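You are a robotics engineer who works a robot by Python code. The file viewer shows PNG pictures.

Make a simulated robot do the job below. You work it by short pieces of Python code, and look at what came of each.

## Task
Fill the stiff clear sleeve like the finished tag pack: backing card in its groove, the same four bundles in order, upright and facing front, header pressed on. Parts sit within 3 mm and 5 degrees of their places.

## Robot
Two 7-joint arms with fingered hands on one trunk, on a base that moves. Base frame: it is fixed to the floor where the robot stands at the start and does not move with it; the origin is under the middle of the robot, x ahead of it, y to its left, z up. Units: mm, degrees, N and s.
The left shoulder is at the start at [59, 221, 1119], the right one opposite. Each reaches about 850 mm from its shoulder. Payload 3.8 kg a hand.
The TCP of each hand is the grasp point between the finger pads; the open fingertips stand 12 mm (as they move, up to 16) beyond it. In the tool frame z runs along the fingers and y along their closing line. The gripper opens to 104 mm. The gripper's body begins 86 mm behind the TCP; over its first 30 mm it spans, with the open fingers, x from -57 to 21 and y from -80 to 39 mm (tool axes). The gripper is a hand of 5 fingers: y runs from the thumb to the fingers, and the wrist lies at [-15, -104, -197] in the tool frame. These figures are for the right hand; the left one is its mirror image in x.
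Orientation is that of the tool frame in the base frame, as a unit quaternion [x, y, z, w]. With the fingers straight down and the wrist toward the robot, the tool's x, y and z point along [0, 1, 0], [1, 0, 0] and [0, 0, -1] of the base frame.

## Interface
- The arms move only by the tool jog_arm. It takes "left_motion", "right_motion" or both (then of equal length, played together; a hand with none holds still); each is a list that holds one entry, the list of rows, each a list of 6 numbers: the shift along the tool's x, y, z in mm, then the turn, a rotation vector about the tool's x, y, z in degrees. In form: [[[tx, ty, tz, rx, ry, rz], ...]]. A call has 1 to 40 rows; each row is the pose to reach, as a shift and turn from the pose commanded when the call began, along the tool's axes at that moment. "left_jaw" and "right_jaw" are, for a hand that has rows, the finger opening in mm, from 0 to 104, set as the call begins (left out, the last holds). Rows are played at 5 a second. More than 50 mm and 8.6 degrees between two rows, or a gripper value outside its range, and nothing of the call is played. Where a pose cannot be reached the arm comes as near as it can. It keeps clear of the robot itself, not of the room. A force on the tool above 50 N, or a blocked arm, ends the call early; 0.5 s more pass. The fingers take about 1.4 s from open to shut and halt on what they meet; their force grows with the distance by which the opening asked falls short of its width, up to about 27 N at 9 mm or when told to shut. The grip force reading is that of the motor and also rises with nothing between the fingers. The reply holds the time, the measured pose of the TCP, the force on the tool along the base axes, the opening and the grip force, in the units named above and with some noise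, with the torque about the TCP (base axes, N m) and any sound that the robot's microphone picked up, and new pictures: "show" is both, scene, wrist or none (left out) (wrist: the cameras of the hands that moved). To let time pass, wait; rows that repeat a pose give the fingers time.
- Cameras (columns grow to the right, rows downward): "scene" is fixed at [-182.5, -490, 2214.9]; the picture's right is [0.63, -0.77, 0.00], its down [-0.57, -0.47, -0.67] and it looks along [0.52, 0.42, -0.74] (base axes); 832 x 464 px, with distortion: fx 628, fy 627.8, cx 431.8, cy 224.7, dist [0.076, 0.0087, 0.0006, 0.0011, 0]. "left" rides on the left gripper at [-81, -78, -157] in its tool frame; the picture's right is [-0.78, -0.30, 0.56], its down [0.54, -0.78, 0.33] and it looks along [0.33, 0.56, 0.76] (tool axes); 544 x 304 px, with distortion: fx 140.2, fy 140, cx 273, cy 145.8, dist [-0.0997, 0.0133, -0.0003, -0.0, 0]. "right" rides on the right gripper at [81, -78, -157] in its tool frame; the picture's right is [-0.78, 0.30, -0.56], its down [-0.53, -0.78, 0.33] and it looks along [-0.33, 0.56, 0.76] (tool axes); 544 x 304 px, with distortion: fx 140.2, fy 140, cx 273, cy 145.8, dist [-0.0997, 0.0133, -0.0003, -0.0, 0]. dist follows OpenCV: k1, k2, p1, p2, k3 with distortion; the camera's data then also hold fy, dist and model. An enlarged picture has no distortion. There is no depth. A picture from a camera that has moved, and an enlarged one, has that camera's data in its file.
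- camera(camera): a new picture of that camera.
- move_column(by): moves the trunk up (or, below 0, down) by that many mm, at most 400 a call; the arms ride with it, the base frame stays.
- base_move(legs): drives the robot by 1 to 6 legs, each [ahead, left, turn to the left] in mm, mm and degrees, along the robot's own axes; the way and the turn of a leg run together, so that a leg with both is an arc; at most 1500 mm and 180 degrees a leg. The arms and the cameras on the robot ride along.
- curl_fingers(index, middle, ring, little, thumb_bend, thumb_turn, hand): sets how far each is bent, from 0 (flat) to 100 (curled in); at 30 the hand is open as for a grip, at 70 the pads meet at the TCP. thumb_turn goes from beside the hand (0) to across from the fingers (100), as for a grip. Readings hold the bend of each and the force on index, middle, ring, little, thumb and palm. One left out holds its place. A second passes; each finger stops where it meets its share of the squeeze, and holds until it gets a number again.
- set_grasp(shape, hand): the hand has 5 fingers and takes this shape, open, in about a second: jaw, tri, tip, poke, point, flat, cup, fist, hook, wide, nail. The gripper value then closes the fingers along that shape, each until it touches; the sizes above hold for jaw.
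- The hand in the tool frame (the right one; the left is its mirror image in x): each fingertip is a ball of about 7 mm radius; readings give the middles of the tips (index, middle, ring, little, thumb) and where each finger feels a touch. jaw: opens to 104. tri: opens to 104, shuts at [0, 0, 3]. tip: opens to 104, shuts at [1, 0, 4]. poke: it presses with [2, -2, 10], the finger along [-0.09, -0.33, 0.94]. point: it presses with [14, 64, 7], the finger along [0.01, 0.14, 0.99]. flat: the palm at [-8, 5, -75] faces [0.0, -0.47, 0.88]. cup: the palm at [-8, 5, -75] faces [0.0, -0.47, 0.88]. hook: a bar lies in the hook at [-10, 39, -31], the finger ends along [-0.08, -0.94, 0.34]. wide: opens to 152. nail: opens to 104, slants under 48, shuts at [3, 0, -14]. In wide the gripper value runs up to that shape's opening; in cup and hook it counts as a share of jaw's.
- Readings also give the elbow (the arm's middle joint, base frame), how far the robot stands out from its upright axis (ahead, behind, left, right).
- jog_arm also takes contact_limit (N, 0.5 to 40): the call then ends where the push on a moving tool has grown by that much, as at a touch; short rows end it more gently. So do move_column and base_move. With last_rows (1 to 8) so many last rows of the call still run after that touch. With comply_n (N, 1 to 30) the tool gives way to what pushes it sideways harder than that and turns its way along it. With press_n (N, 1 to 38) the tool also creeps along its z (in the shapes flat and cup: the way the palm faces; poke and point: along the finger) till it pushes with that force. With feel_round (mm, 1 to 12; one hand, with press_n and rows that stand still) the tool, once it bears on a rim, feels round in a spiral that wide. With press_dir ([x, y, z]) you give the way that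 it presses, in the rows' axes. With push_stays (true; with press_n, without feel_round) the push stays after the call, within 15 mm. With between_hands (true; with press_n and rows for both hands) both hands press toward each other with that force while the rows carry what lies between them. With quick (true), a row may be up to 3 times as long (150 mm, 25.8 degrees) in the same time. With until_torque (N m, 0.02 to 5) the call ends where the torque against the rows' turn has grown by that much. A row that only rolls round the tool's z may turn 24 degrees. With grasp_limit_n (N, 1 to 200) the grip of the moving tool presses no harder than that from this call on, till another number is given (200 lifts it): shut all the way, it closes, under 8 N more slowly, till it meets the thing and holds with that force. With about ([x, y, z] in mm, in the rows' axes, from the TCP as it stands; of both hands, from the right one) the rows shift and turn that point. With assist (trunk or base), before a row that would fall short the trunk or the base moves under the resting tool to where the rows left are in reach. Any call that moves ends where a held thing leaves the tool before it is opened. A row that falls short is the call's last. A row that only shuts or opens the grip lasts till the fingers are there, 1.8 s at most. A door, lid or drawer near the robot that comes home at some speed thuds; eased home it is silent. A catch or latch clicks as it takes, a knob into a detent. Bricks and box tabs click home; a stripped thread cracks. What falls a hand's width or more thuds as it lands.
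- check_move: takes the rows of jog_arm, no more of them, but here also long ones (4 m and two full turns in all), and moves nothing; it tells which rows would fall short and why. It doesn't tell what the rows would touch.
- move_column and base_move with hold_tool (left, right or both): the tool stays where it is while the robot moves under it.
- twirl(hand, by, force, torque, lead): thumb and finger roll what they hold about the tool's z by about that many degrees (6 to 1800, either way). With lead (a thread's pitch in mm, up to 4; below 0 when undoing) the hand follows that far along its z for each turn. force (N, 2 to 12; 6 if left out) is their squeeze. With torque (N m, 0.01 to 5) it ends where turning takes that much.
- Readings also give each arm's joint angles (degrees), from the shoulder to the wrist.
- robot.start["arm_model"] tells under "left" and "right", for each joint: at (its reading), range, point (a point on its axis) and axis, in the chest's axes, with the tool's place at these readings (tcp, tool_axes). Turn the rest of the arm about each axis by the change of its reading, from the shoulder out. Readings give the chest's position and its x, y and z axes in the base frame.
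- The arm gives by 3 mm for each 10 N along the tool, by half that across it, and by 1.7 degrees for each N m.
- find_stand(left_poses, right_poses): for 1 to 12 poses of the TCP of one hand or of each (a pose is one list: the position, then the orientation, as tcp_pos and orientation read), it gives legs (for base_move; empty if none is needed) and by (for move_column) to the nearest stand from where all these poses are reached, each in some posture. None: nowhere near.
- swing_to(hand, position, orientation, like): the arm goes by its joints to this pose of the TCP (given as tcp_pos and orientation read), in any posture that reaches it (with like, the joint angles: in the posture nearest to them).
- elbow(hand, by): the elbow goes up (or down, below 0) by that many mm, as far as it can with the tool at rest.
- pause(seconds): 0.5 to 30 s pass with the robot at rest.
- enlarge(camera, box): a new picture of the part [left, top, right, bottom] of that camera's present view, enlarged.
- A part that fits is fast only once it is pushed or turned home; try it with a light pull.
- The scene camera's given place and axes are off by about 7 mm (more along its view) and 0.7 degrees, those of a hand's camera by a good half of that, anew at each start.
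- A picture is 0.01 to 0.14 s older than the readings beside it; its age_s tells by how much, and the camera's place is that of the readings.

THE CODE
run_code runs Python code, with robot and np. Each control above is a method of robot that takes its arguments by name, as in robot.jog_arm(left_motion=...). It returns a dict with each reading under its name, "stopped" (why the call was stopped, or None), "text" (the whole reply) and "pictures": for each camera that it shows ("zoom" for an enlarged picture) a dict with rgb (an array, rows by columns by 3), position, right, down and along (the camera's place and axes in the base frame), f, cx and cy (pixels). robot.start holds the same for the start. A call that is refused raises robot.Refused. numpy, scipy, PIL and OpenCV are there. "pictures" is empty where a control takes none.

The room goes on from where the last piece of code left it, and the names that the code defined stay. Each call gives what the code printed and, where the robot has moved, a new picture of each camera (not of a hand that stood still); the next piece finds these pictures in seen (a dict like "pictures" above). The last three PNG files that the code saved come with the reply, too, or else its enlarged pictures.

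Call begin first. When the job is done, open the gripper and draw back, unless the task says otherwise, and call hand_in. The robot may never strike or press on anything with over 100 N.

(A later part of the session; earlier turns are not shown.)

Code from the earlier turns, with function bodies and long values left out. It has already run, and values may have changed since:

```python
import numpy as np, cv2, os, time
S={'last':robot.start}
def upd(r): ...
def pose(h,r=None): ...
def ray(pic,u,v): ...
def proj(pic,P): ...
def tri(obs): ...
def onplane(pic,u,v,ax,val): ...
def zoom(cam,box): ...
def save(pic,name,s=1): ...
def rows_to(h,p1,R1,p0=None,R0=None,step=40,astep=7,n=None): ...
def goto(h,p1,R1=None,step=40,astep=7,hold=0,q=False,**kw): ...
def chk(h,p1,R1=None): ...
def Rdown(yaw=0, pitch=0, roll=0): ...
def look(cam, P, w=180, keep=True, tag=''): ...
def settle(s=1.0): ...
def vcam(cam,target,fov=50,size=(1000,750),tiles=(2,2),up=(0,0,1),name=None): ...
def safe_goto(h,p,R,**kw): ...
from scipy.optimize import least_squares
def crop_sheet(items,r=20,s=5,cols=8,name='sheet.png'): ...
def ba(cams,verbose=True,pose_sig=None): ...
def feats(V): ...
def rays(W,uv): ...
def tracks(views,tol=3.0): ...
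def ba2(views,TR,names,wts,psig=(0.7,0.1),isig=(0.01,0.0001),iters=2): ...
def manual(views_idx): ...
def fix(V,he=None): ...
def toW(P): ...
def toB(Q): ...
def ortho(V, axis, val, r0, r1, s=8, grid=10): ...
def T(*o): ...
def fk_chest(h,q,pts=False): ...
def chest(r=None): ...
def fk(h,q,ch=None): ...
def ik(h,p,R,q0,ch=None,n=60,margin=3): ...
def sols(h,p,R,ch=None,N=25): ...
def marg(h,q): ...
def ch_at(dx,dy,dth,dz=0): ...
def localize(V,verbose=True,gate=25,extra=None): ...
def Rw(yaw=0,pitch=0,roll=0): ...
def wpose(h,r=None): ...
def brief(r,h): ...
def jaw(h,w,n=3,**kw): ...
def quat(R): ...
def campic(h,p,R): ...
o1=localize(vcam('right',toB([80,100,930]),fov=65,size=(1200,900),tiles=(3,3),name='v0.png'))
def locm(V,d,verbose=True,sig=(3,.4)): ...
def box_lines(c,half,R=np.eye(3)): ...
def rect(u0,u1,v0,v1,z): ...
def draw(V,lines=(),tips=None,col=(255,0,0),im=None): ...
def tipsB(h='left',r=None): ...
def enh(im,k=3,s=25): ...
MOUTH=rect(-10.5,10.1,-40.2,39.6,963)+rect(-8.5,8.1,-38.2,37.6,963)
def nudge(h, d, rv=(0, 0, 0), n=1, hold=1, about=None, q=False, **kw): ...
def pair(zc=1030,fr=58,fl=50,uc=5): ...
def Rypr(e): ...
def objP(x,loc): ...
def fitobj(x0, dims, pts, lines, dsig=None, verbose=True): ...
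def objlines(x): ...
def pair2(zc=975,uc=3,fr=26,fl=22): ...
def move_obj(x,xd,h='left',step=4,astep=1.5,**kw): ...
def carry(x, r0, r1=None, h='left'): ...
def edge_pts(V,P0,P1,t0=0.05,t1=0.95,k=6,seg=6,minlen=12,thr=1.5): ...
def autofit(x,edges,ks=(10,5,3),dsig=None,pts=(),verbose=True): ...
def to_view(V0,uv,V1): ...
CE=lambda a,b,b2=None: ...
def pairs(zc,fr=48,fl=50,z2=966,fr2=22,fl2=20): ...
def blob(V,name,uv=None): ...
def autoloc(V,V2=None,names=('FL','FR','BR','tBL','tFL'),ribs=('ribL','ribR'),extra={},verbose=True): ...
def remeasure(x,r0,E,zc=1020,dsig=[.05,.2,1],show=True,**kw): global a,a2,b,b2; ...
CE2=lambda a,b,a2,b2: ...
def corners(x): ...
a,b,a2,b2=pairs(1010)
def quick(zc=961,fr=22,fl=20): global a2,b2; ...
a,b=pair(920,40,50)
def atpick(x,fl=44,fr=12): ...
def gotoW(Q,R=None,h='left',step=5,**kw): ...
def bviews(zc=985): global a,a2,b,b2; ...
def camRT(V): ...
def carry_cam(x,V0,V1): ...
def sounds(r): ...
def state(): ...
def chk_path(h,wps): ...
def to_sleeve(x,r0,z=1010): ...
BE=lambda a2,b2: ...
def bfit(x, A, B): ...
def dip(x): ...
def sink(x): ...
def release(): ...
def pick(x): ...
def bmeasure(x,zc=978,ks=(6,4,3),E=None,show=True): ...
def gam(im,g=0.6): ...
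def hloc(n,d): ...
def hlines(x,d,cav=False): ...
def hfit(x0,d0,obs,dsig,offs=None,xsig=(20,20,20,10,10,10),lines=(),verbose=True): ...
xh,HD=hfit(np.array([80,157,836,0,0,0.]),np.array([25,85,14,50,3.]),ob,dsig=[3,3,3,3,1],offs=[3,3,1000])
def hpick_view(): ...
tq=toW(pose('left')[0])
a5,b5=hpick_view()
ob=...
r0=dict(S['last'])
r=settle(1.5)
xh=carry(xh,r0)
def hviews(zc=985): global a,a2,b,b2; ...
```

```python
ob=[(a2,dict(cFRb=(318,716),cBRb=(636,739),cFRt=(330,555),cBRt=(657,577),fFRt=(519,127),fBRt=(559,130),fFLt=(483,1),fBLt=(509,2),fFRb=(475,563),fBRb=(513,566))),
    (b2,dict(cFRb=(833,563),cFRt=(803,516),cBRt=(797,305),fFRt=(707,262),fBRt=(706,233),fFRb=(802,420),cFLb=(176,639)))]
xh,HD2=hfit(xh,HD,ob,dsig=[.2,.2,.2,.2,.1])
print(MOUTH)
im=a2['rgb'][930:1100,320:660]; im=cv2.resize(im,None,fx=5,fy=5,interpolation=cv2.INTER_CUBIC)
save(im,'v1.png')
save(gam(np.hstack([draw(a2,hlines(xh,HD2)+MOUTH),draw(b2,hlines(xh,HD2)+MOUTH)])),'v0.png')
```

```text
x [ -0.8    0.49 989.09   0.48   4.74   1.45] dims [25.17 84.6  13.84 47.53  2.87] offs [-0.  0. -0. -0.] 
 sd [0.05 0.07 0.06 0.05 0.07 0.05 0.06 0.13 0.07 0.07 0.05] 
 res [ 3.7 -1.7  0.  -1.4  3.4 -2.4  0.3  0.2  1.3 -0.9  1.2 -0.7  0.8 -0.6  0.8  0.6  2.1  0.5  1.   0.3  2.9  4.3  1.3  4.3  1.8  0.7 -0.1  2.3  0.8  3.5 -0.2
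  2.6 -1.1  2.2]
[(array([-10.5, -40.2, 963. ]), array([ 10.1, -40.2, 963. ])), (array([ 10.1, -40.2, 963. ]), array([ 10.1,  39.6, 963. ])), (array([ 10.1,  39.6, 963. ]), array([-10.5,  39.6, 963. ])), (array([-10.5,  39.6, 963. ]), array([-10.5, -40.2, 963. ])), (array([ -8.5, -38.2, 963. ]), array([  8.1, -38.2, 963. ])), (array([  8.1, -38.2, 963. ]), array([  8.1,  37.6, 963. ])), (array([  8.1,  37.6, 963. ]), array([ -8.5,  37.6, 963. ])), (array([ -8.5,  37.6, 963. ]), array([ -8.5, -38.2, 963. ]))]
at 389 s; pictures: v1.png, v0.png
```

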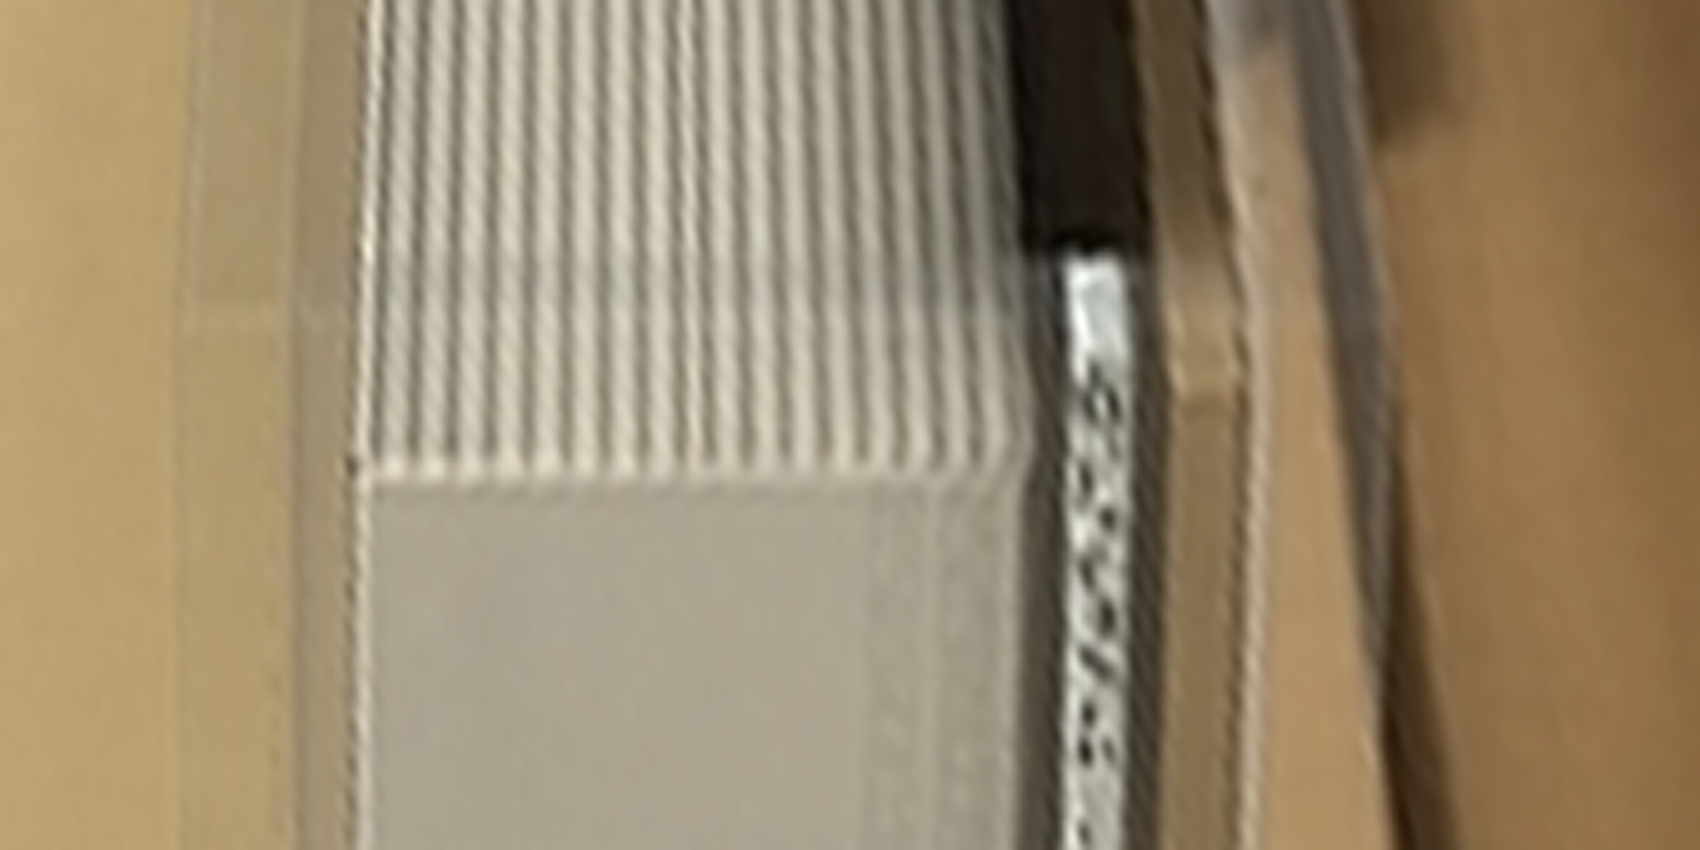

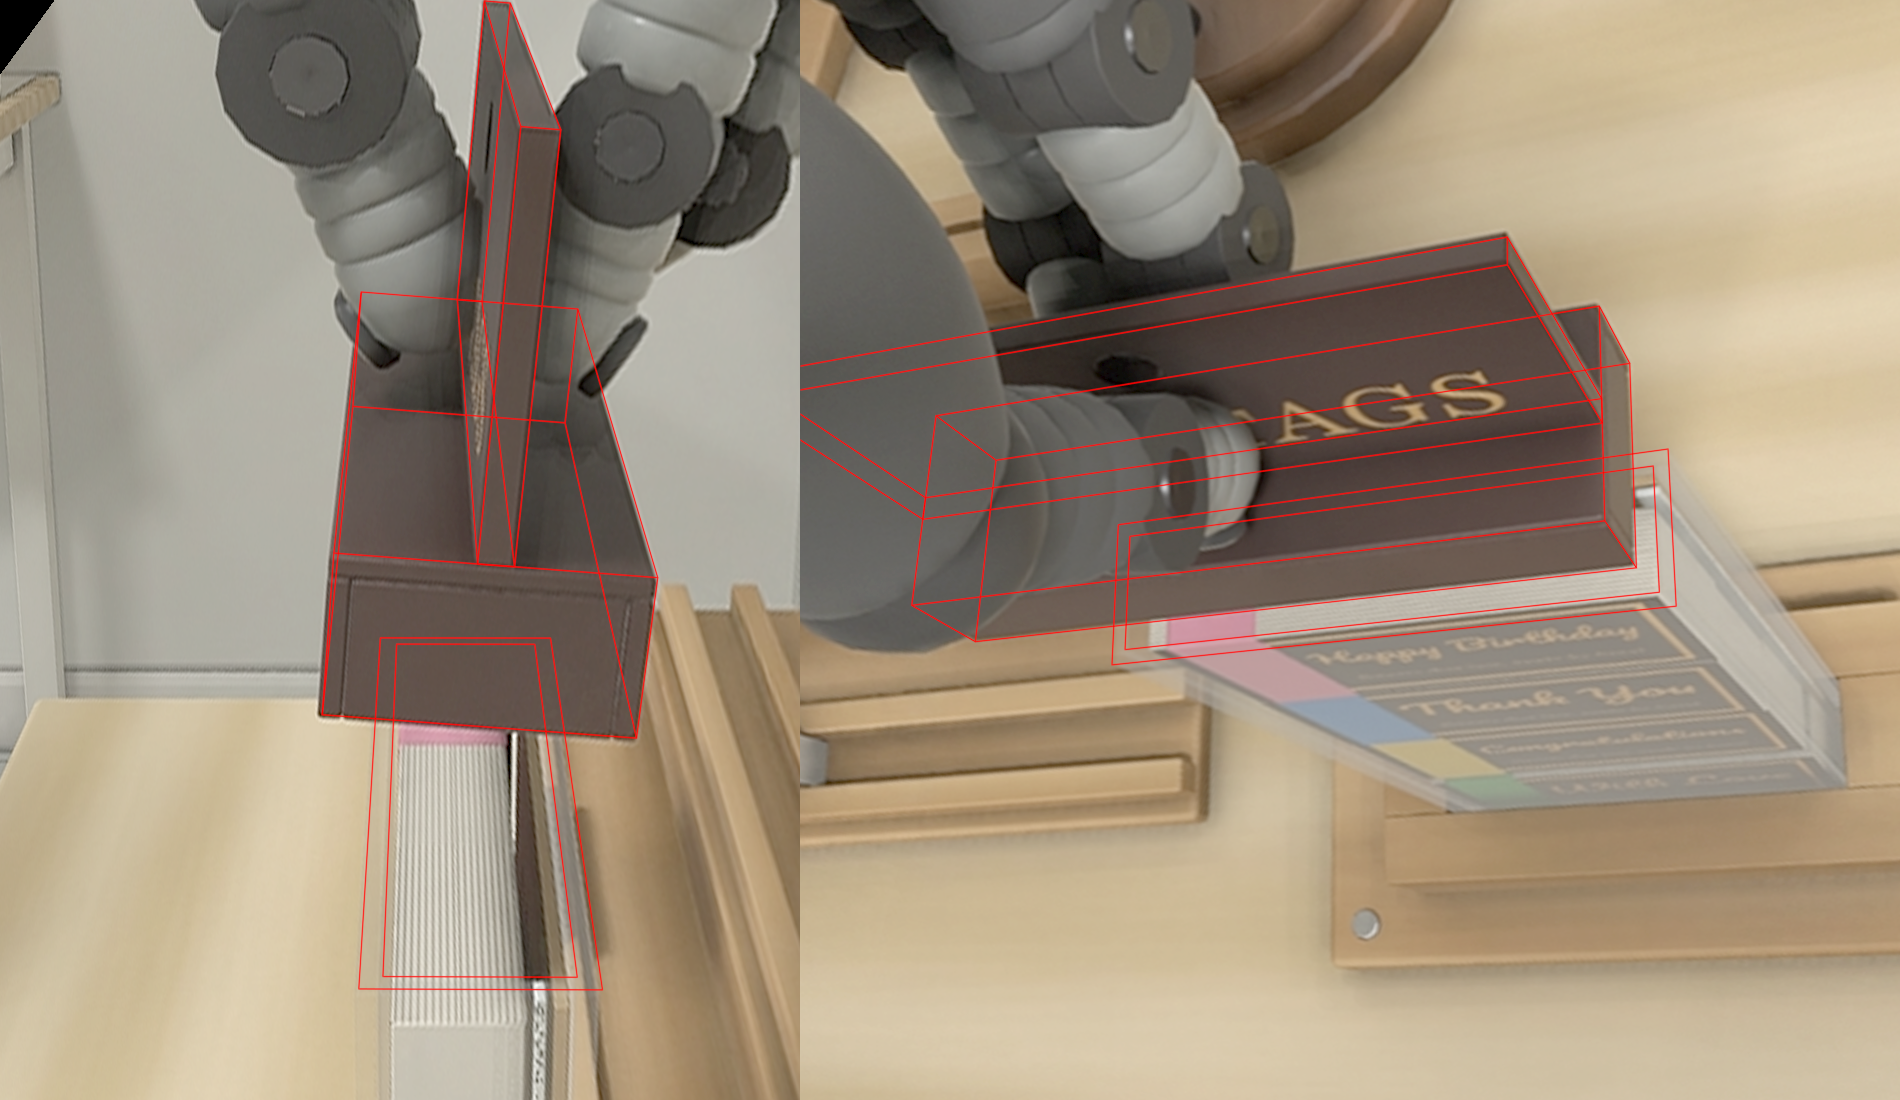

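```python
HD=np.array([25.25,84.7,13.9,47.6,2.9])
def HE_(A,B):
    return [(A,'cFRb','cBRb',.1,.9),(A,'cFRb','cFRt',.1,.9),(A,'cBRb','cBRt',.1,.9),(A,'cFRt','cFLt',.03,.4),(A,'cBRt','cBLt',.03,.35),
            (A,'fBRt','fBLt',.05,.3),(A,'fFRt','fFLt',.8,.98),(A,'fFLt','fFLb',.03,.3),(A,'fFLt','fBLt',.2,.8),
            (B,'cFRb','cFLb',.04,.95),(B,'cFRb','cBRb',.1,.9),(B,'fBRt','fBLt',.03,.6),(B,'cBRt','cBRb',.15,.85),(B,'cBRt','cBLt',.005,.05)]
def hauto(x,ks=(10,5,3),verbose=False):
    for i,k in enumerate(ks):
        lines=[]
        for V,n0,n1,t0,t1 in HE_(a2,b2):
            P=objP(x,np.array([hloc(n0,HD),hloc(n1,HD)])); e=edge_pts(V,P[0],P[1],t0,t1,k=k,seg=4)
            if e: lines.append((V,n0,n1,e))
        def res(p):
            o=[]
            for V,k0,k1,uvs in lines:
                q=proj(fix(V),objP(p,np.array([hloc(k0,HD),hloc(k1,HD)]))); dd=q[1]-q[0]; nn=np.array([-dd[1],dd[0]])/np.linalg.norm(dd)
                off=p[6:8] if V is b2 else 0
                o+=list((np.array(uvs,float)-q[0]-off)@nn)
            return np.r_[o,(p[:6]-x[:6])/np.array([3,3,3,3,3,3]),p[6:8]/np.array([0.3,1.5])]
        s=least_squares(res,np.r_[x[:6],0,0],loss='soft_l1',f_scale=1.0); x=s.x[:6]
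    e=s.fun[:-8]
    if verbose: print(e.round(1))
    print('fit',x,'boff',s.x[6:],'rms',np.sqrt((e**2).mean()).round(2),len(e))
    return x
CAV=np.array([21.3,80.7])
def cav(x):
    return {n:toW(objP(x,np.array([s*CAV[0]/2,t*CAV[1]/2,0]))[0]) for n,s,t in (('FR',-1,-1),('BR',1,-1),('FL',-1,1),('BL',1,1))}
SC=np.array([-0.45,-0.6]); 
def rim(c=SC):
    P=[np.array([c[0]+s*10.33,c[1]+t*39.95,963]) for s,t in ((-1,-1),(1,-1),(1,1),(-1,1))]
    return [(P[i],P[(i+1)%4]) for i in range(4)]
def hviews(zc=985):
    global a,b,a2,b2
    pv=b.get('Pv',np.zeros(6))
    a2=vcam('right',toB([0,0,zc]),fov=21,size=(760,1200),tiles=(1,3)); a2['Pv']=o1['Pv']
    b=vcam('left',toB([-5,0,zc-30]),fov=60,size=(1100,1000),tiles=(2,2),up=(1,.2,0)); b['Pv']=pv
    b2=vcam('left',toB([-2,-8,zc]),fov=34,size=(1100,1200),tiles=(2,2),up=(1,.2,0)); b2['Pv']=pv
    a=a2
HS={}
def hmeasure(x,ks=(14,7,4,3),verbose=False):
    x=carry(x,HS['r']); print('pred',x); HS['r']=dict(S['last'])
    hviews(x[2]+12); autoloc(b,b2,names=('FL','FR','BR','tBL'),ribs=(),verbose=False)
    x=hauto(x,ks,verbose)
    for n,p in cav(x).items():
        s=-1 if n[0]=='F' else 1; t=-1 if n[1]=='R' else 1
        print('  ',n,'clear u %.2f v %.2f  above rim %.2f'%(s*(p[0]-SC[0])-10.33,t*(p[1]-SC[1])-39.95,p[2]-963))
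    save(gam(np.hstack([draw(a2,hlines(x,HD)+rim()),draw(b2,hlines(x,HD)+rim())]),0.75),'v0.png')
    return x
xh=hauto(xh,verbose=True); HS['r']=dict(S['last'])
xd=np.r_[0.6,-1.6,974,0,7.5,3.0]
r=move_obj(xh,xd,step=3,astep=1,contact_limit=2); r=settle(1)
xh=hmeasure(xh)
```

```text
[ 0.8  0.6  0.3  0.1 -1.5 -1.7 -1.8 -1.9  2.1  2.   1.8  1.2 -1.6 -1.3 -1.1 -0.7  0.7  0.7  0.8  0.8  1.1 -0.3 -0.1  0.3 -0.3 -3.2 -0.1 -0.2 -0.3 -0.4 -1.4
  0.2 -1.3 -1.3  0.2  0.  -0.  -0.3 -0.1]
fit [ -1.12   0.58 988.98   0.6    5.05   1.65] boff [-0.2  -0.79] rms 1.15 39
left W [   5.71   -1.07 1007.1 ] ypr [ 4.52 -1.93  1.41] F [ 0.14  0.18 -0.5 ] T [ 0.01 -0.   -0.02] w 0.0 ff [5.2, 4.9, 0.0, 0.0, 10.2, 0.0] stop None t 390.2 
pred [  2.26  -0.01 974.7    0.16   7.24   2.93]
fit [  2.6   -1.54 974.77   0.4    7.16   2.21] boff [-0.19 -1.77] rms 0.92 49
   FR clear u -2.91 v 1.39  above rim 11.55
   BR clear u 3.38 v 1.24  above rim 8.90
   FL clear u -2.73 v -0.65  above rim 14.64
   BL clear u 3.20 v -0.50  above rim 11.99
at 391 s; pictures: scene, left, v0.png
```

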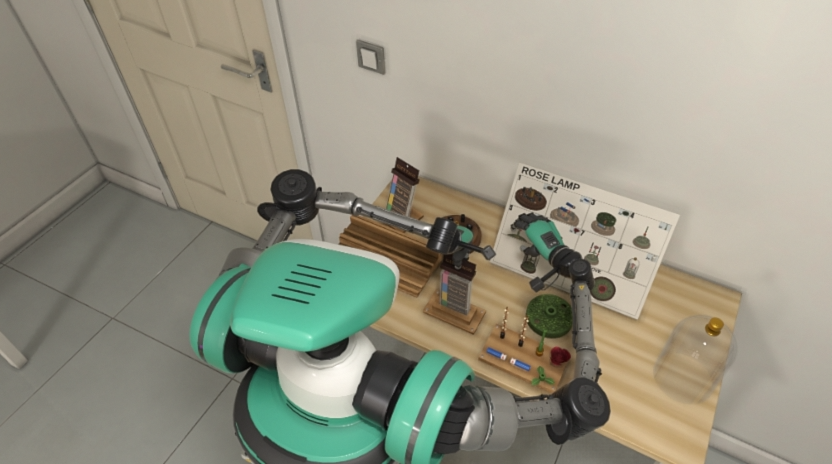

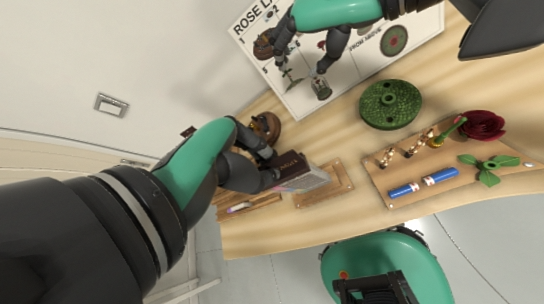

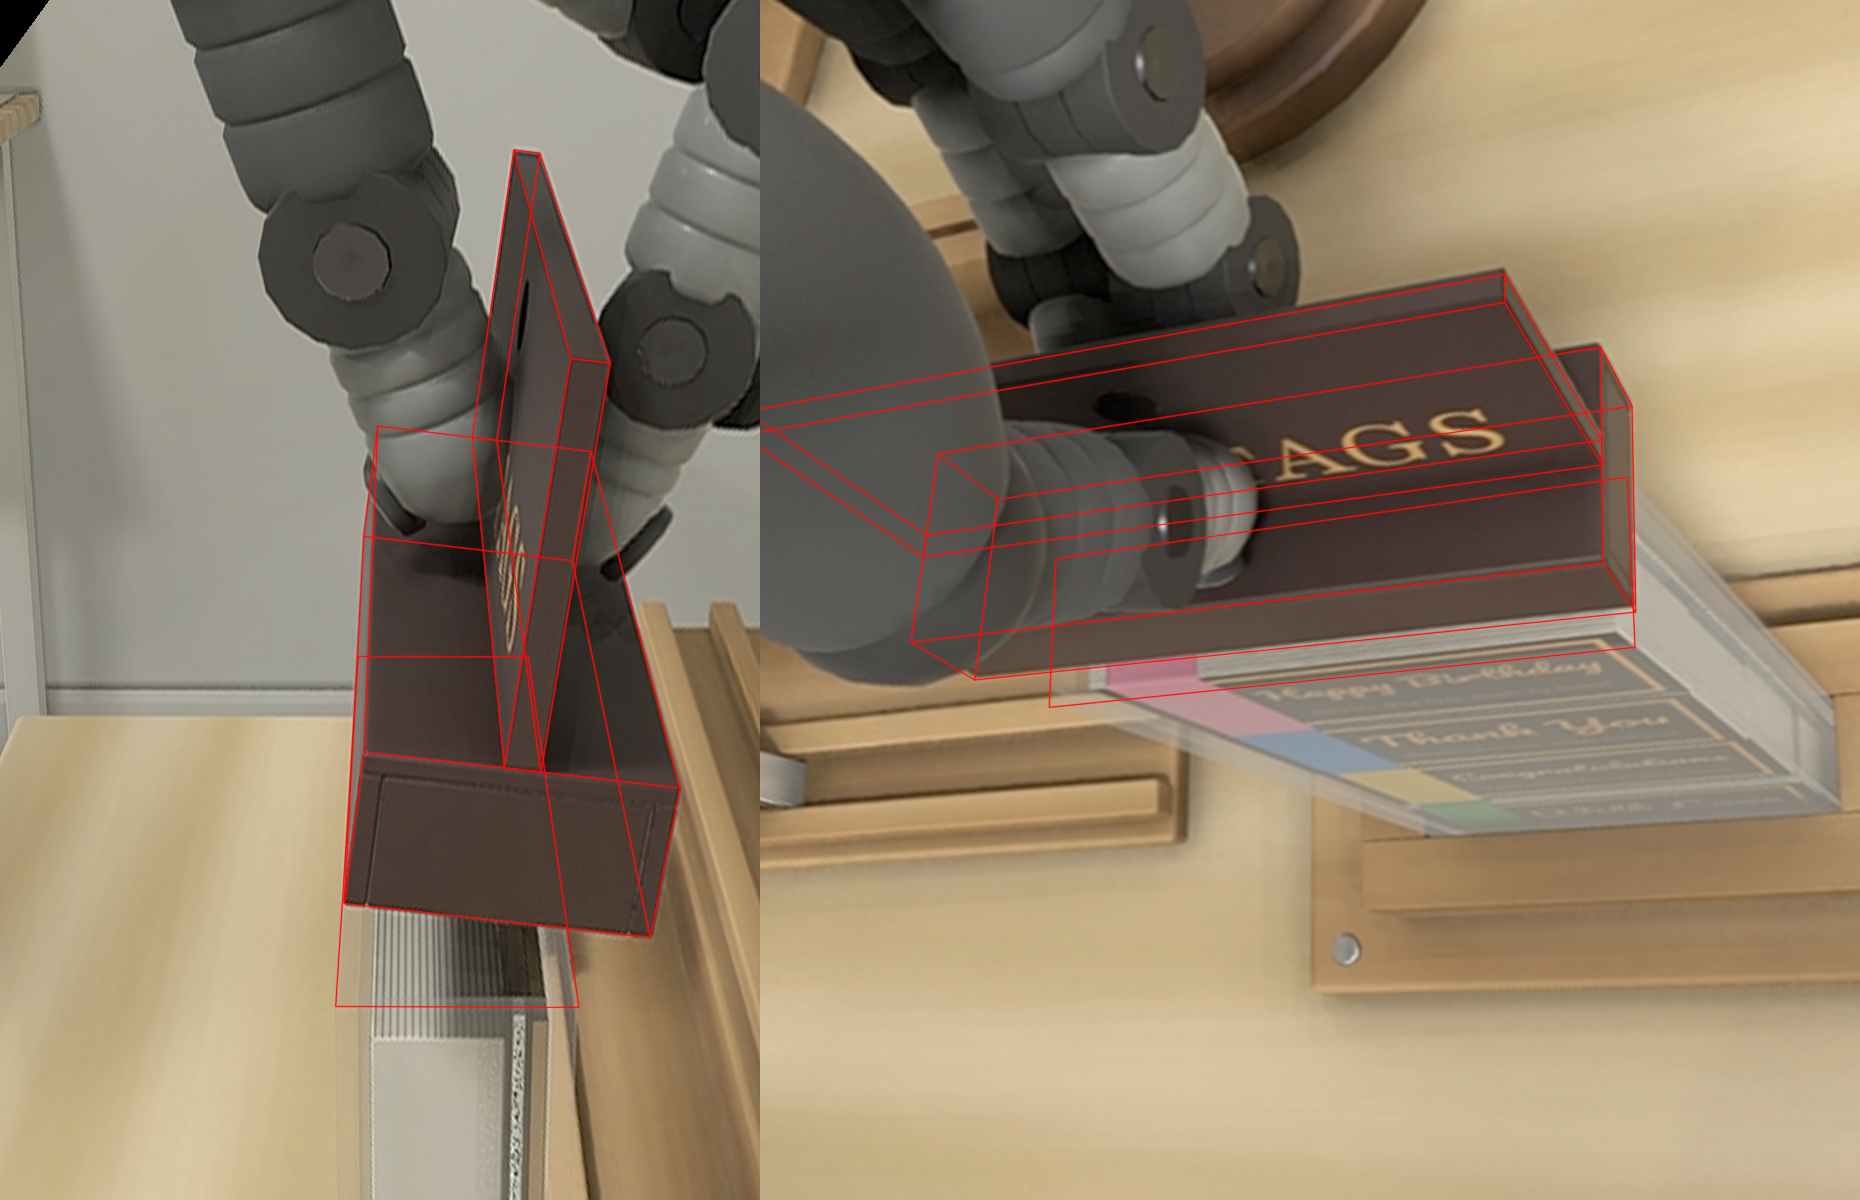

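```python
def xfor(cu,cv,h,yaw,pitch,roll):
    x=np.r_[0,0,0,yaw,pitch,roll].astype(float); p=cav(x)['BR']
    x[:3]=np.array([SC[0]+10.33+cu,SC[1]-39.95-cv,963+h])-p; return x
r=move_obj(xh,xfor(1.4,1.3,1.8,0,7.5,3.2),step=2,astep=0.7,contact_limit=1.5); r=settle(1)
xh=hmeasure(xh)
```

```text
left W [   3.94   -3.27 1000.  ] ypr [ 4.07 -2.52  2.55] F [-0.37 -0.33  0.1 ] T [-0.01 -0.03  0.01] w 0.0 ff [5.2, 5.3, 0.0, 0.0, 10.4, 0.0] stop None t 392.4 
pred [  0.75  -2.64 967.81   0.05   7.83   3.31]
fit [  0.5   -2.   968.49   0.23   7.96   3.44] boff [-0.29 -1.97] rms 1.13 55
   FR clear u -0.55 v 1.77  above rim 4.56
   BR clear u 0.99 v 1.69  above rim 1.61
   FL clear u -0.90 v -1.11  above rim 9.36
   BL clear u 1.34 v -1.03  above rim 6.41
at 393 s; pictures: scene, left, v0.png
```

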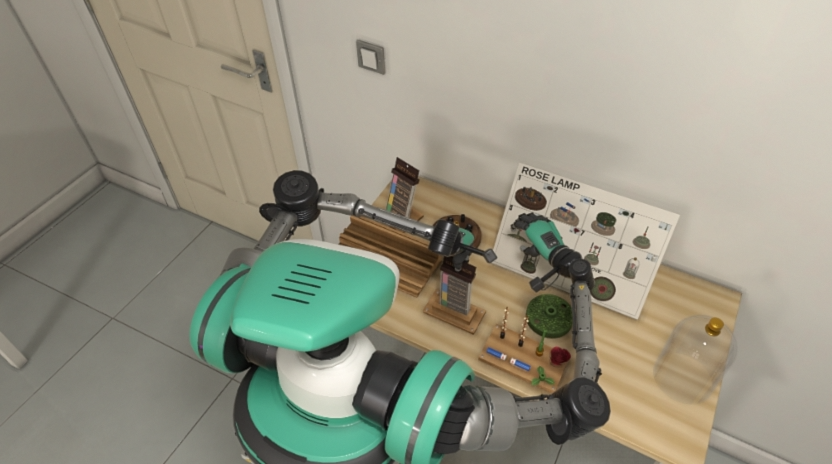

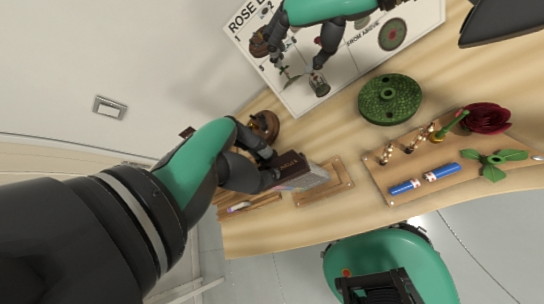

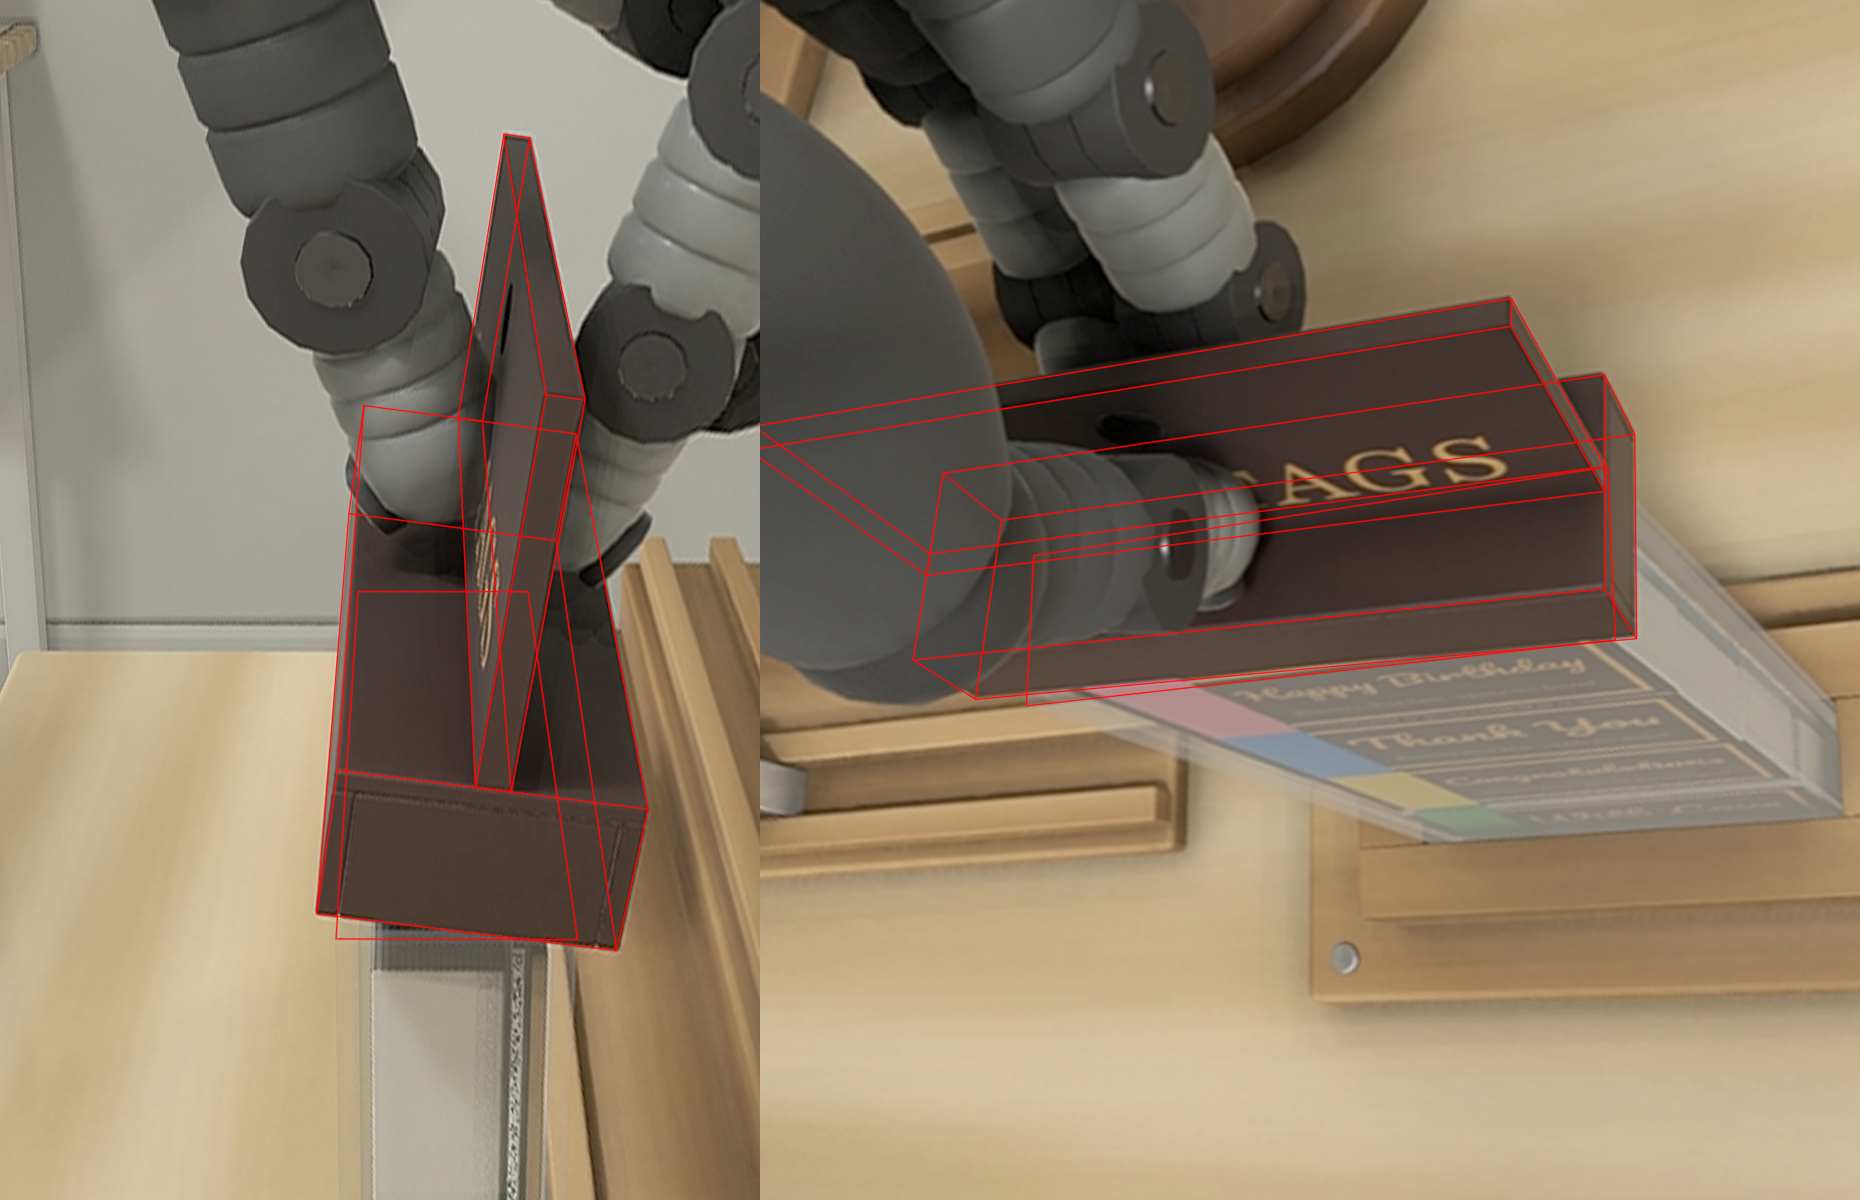

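```python
r=nudge('left',[0.2,0.2,-3.4],n=3,contact_limit=1.5); r=settle(1); brief(r,'left')
xh=hmeasure(xh,ks=(10,5,3))
```

```text
left W [  4.55  -3.29 996.5 ] ypr [ 4.07 -2.52  2.55] F [-0.06 -0.8  -0.5 ] T [ 0.02  0.05 -0.02] w 0.0 ff [5.2, 5.3, 0.0, 0.1, 10.3, 0.1] stop None t 394.6 
left W [  4.57  -3.19 996.5 ] ypr [ 4.07 -2.52  2.55] F [ 0.03 -0.08 -0.25] T [ 0.04 -0.01 -0.04] w 0.0 ff [5.2, 5.2, 0.0, 0.0, 10.4, 0.1] stop None t 395.6 
pred [  0.95  -2.29 964.79   0.23   7.96   3.44]
fit [  0.18  -1.95 964.83   0.12   7.89   3.34] boff [-0.23 -1.34] rms 1.09 48
   FR clear u -0.18 v 1.70  above rim 0.97
   BR clear u 0.62 v 1.66  above rim -1.96
   FL clear u -0.65 v -1.04  above rim 5.62
   BL clear u 1.09 v -0.99  above rim 2.70
at 396 s; pictures: scene, left, v0.png
```

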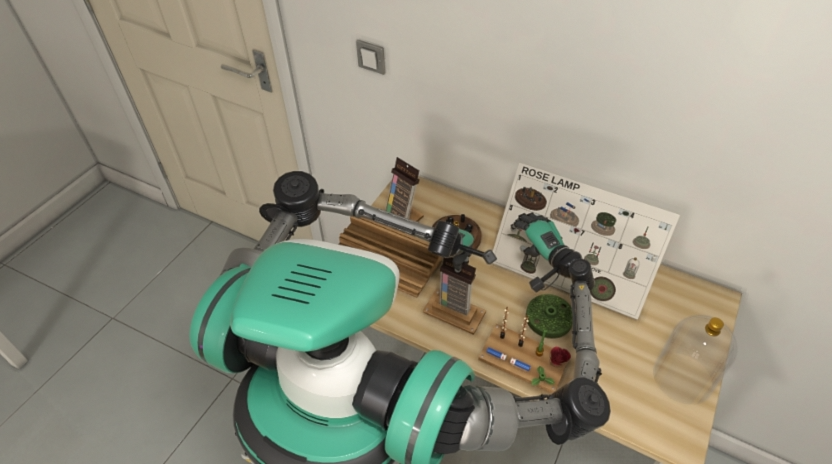

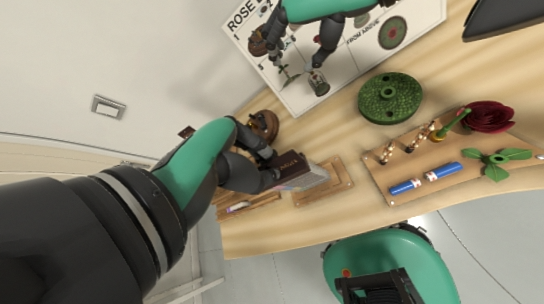

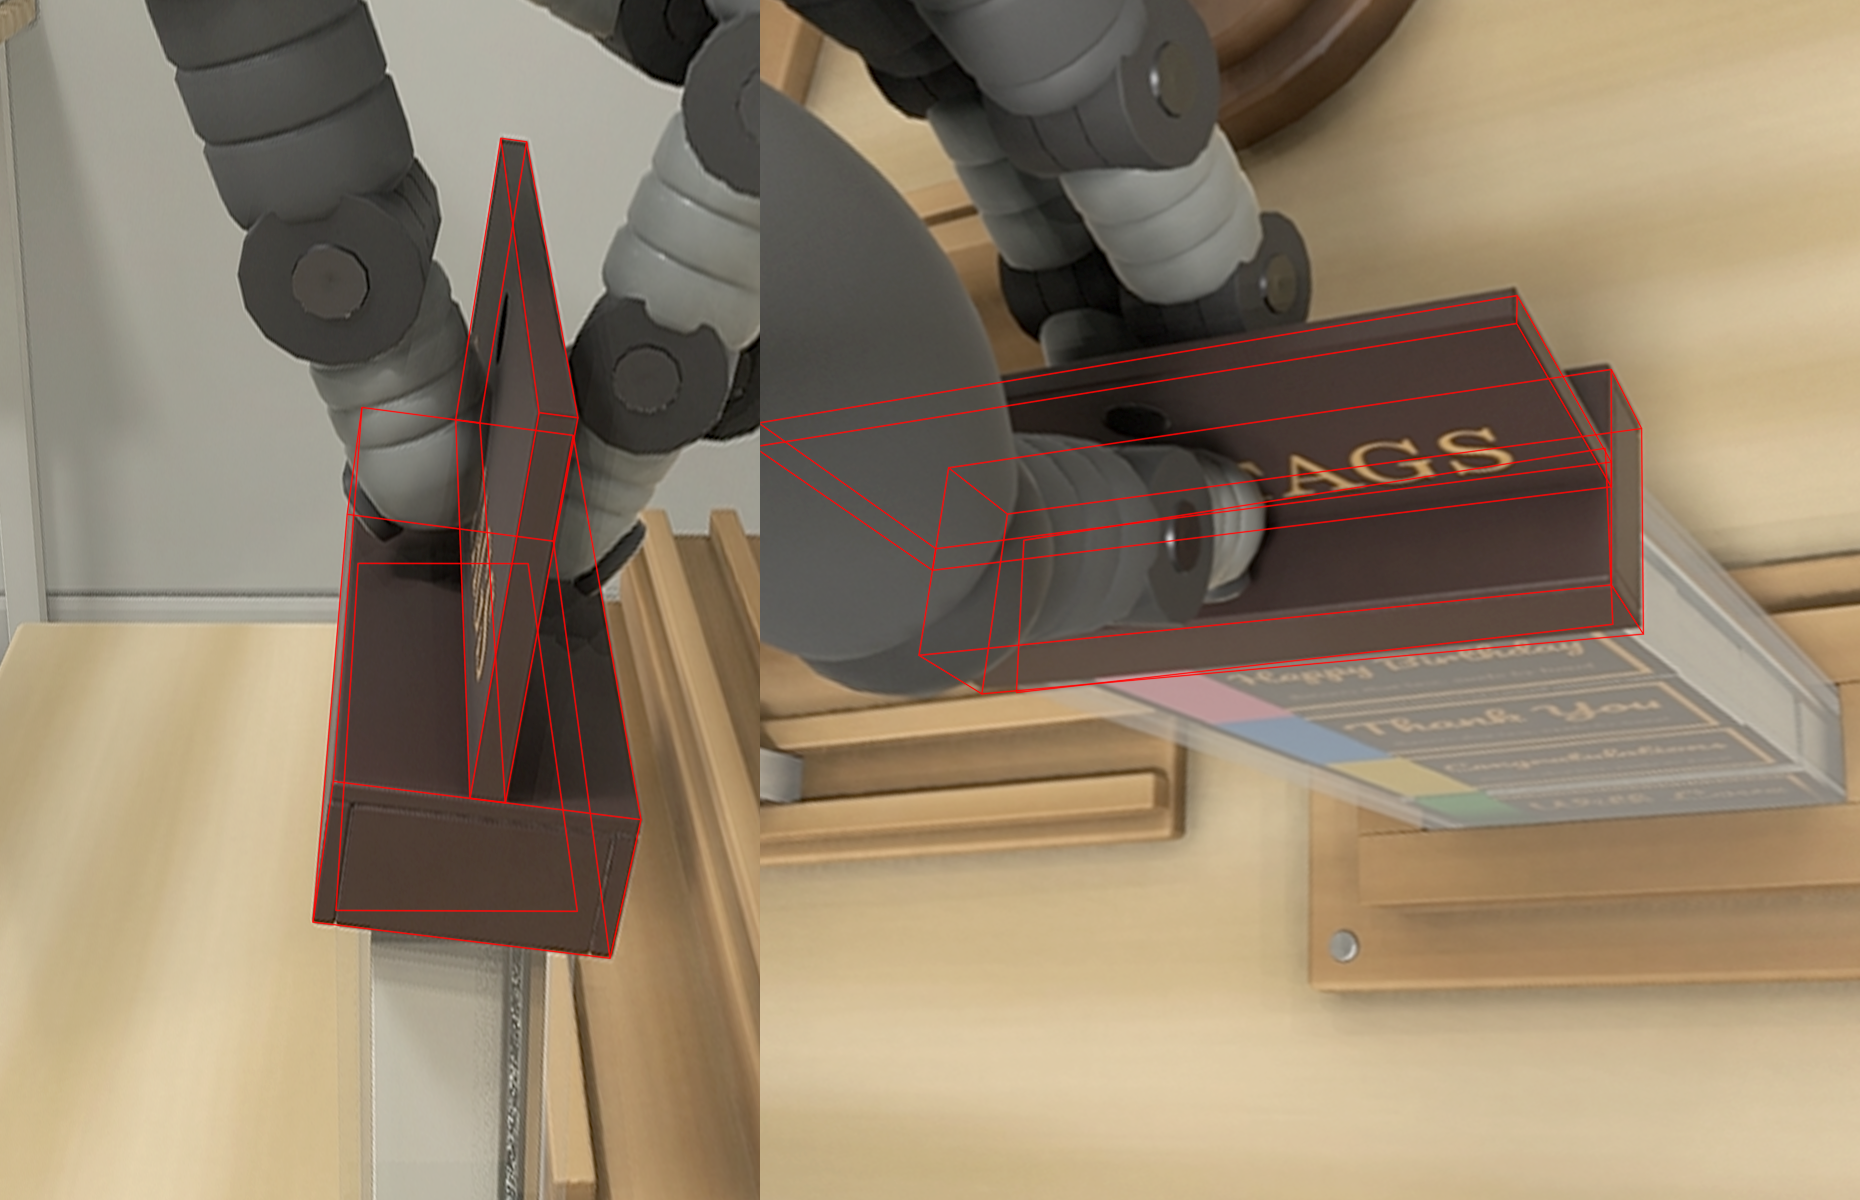

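```python
r=nudge('left',[-1.2,2.2,0],n=4,contact_limit=1.5); r=settle(1); brief(r,'left')
xh=hmeasure(xh,ks=(10,5,3))
```

```text
left W [  2.94  -1.13 996.4 ] ypr [ 4.07 -2.52  2.55] F [-0.77 -0.76  0.6 ] T [ 0.01 -0.01  0.01] w 0.0 ff [5.3, 5.3, 0.1, 0.1, 10.5, 0.1] stop None t 396.8 
left W [  2.94  -1.13 996.5 ] ypr [ 4.07 -2.52  2.55] F [-0.08 -0.32 -0.02] T [-0.    0.04  0.01] w 0.0 ff [5.2, 5.2, 0.1, 0.1, 10.3, 0.0] stop None t 397.8 
pred [ -1.44   0.11 964.83   0.12   7.89   3.34]
fit [  0.19  -0.13 965.33  -0.75   6.51   2.58] boff [-0.11  0.33] rms 1.32 41
   FR clear u 0.35 v -0.25  above rim 1.73
   BR clear u 0.15 v 0.02  above rim -0.68
   FL clear u -1.12 v 0.96  above rim 5.35
   BL clear u 1.62 v 0.68  above rim 2.93
at 398 s; pictures: scene, v0.png
```

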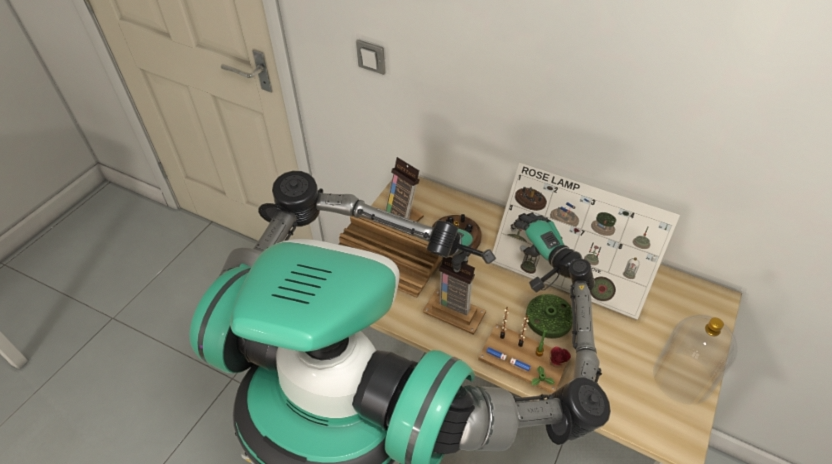

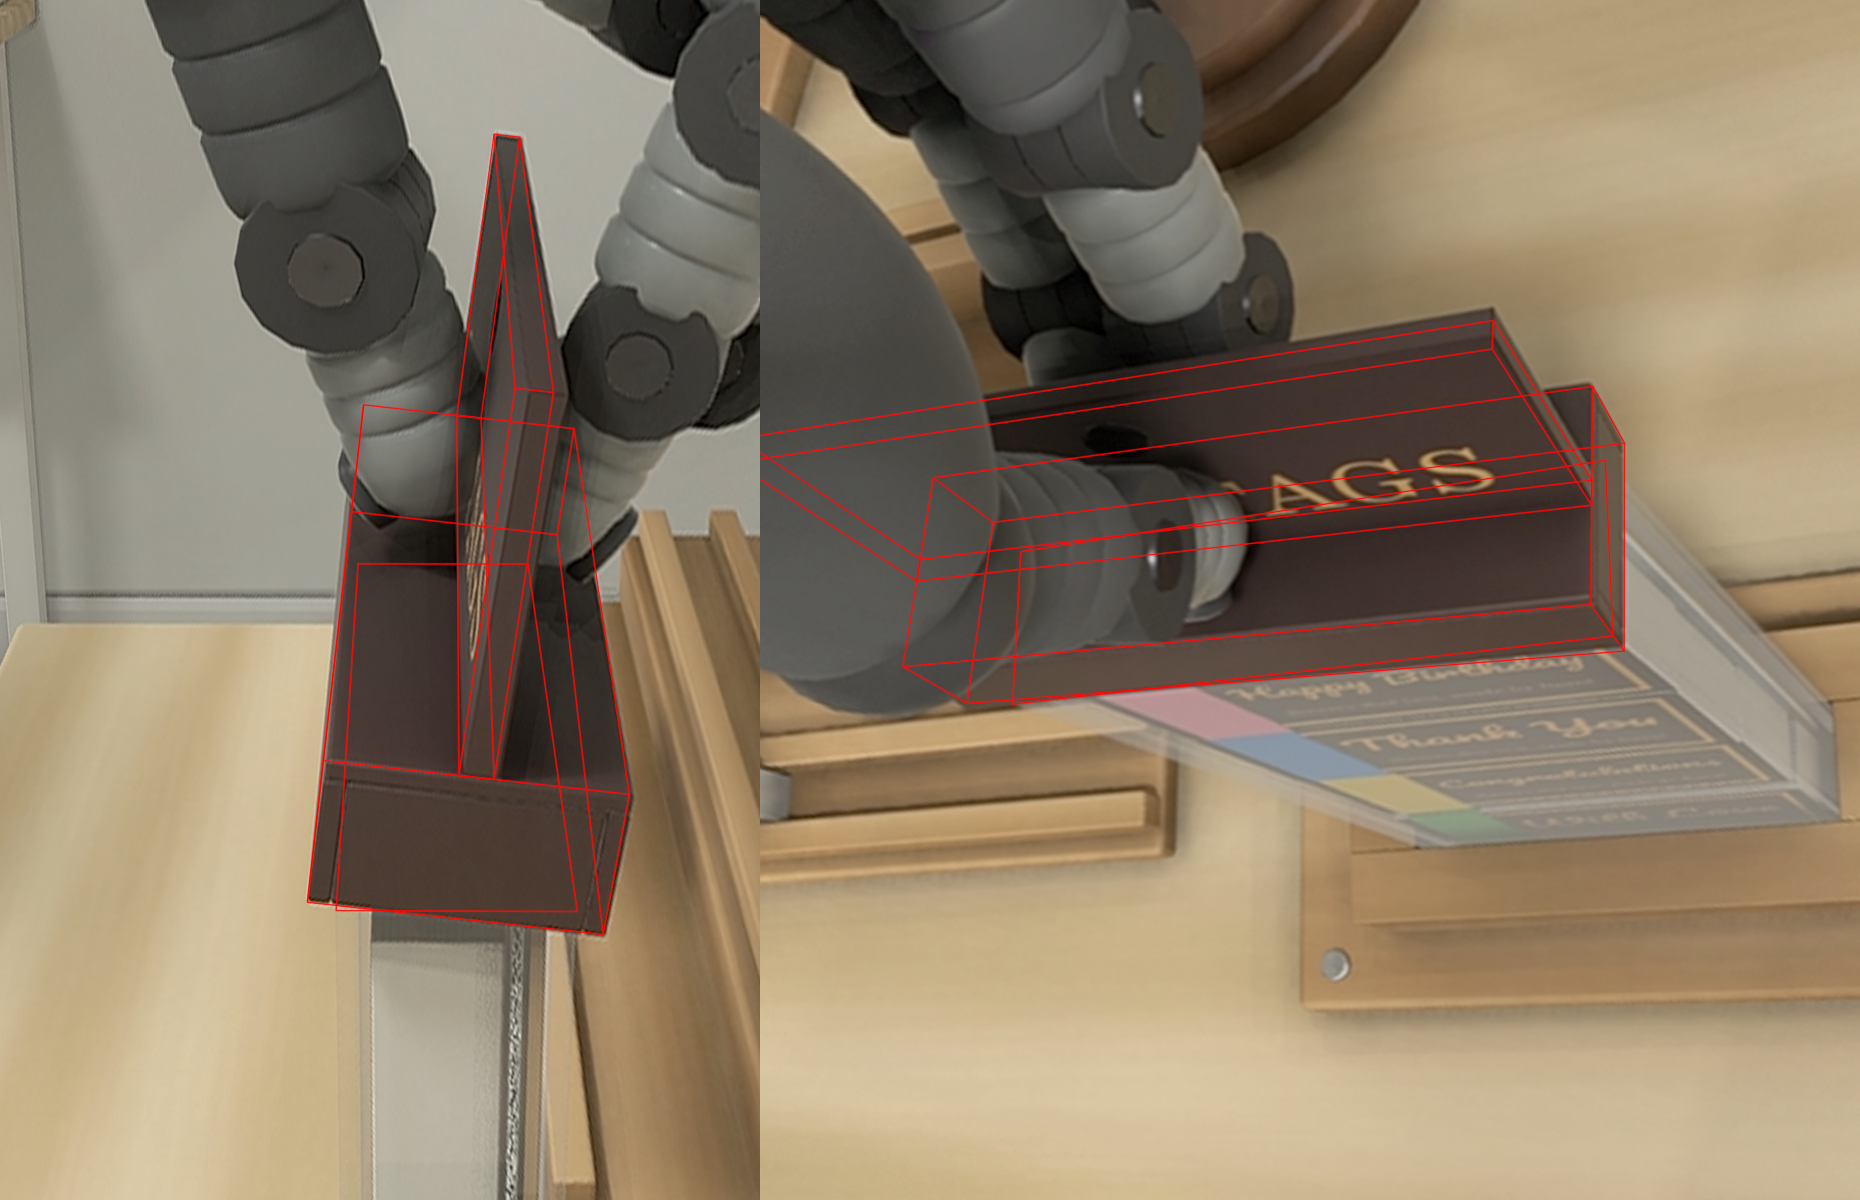

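```python
def hshow(x):
    for n,p in cav(x).items():
        s=-1 if n[0]=='F' else 1; t=-1 if n[1]=='R' else 1
        print('  ',n,'clear u %.2f v %.2f  above rim %.2f'%(s*(p[0]-SC[0])-10.33,t*(p[1]-SC[1])-39.95,p[2]-963))
    save(gam(np.hstack([draw(a2,hlines(x,HD)+rim()),draw(b2,hlines(x,HD)+rim())]),0.75),'v0.png')
ob=[(a2,dict(cFRb=(307,902),cBRb=(606,936),cFRt=(324,759),cBRt=(633,797),fFRt=(528,391),fBRt=(565,396),fFLt=(495,135),fBLt=(521,137))),
    (b2,dict(cFRb=(864,650),cBRt=(831,383),fBRt=(733,308),fFRt=(733,337)))]
xh,_=hfit(xh,HD,ob,dsig=[.01]*5); xh=hauto(xh,ks=(4,3),verbose=True); hshow(xh)
z1=vcam('right',toB([0,-42,962]),fov=12,size=(1400,700),tiles=(1,1)); z1['Pv']=o1['Pv']; save(gam(z1['rgb'],0.7),'v1.png')
```

```text
x [ -0.15  -0.16 965.33  -0.11   7.62   2.68] dims [25.26 84.7  13.9  47.6   2.9 ] offs [-0.  0. -0. -0.] 
 sd [0.06 0.07 0.05 0.06 0.07 0.06 0.01 0.01 0.01 0.01 0.01] 
 res [ 1.2 -1.  -2.8  0.4  3.3  0.6 -0.3  0.   0.3 -0.9  1.6 -1.   0.2 -1.  -0.2  0.5  0.6 -1.   1.2  1.2  0.6  2.5 -0.2  1.4]
[ 0.9  0.4  0.2  0.3 -1.9 -2.2 -1.3 -1.5  1.8  1.6  1.4  1.  -1.2 -0.9 -0.5 -0.3  0.3  0.4  0.5  0.6  0.4 -0.6  0.1  0.3 -1.  -2.4 -1.4 -0.8 -0.9 -1.  -1.
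 -0.1 -0.3 -0.1 -0.2  0.2 -0.2 -0.2 -0.3 -0.2 -0.3 -0.3 -0.4  0.4  0.3  0.6 -1.3  0.3  0.1  0.1  0.2  0.3  0.3  0.2  0.3]
fit [ -0.25  -0.1  965.36   0.02   7.75   2.68] boff [-0.22 -1.86] rms 0.88 55
   FR clear u 0.26 v -0.14  above rim 1.93
   BR clear u 0.18 v -0.15  above rim -0.95
   FL clear u -0.22 v 0.85  above rim 5.67
   BL clear u 0.66 v 0.86  above rim 2.80
at 398 s; pictures: v0.png, v1.png
```

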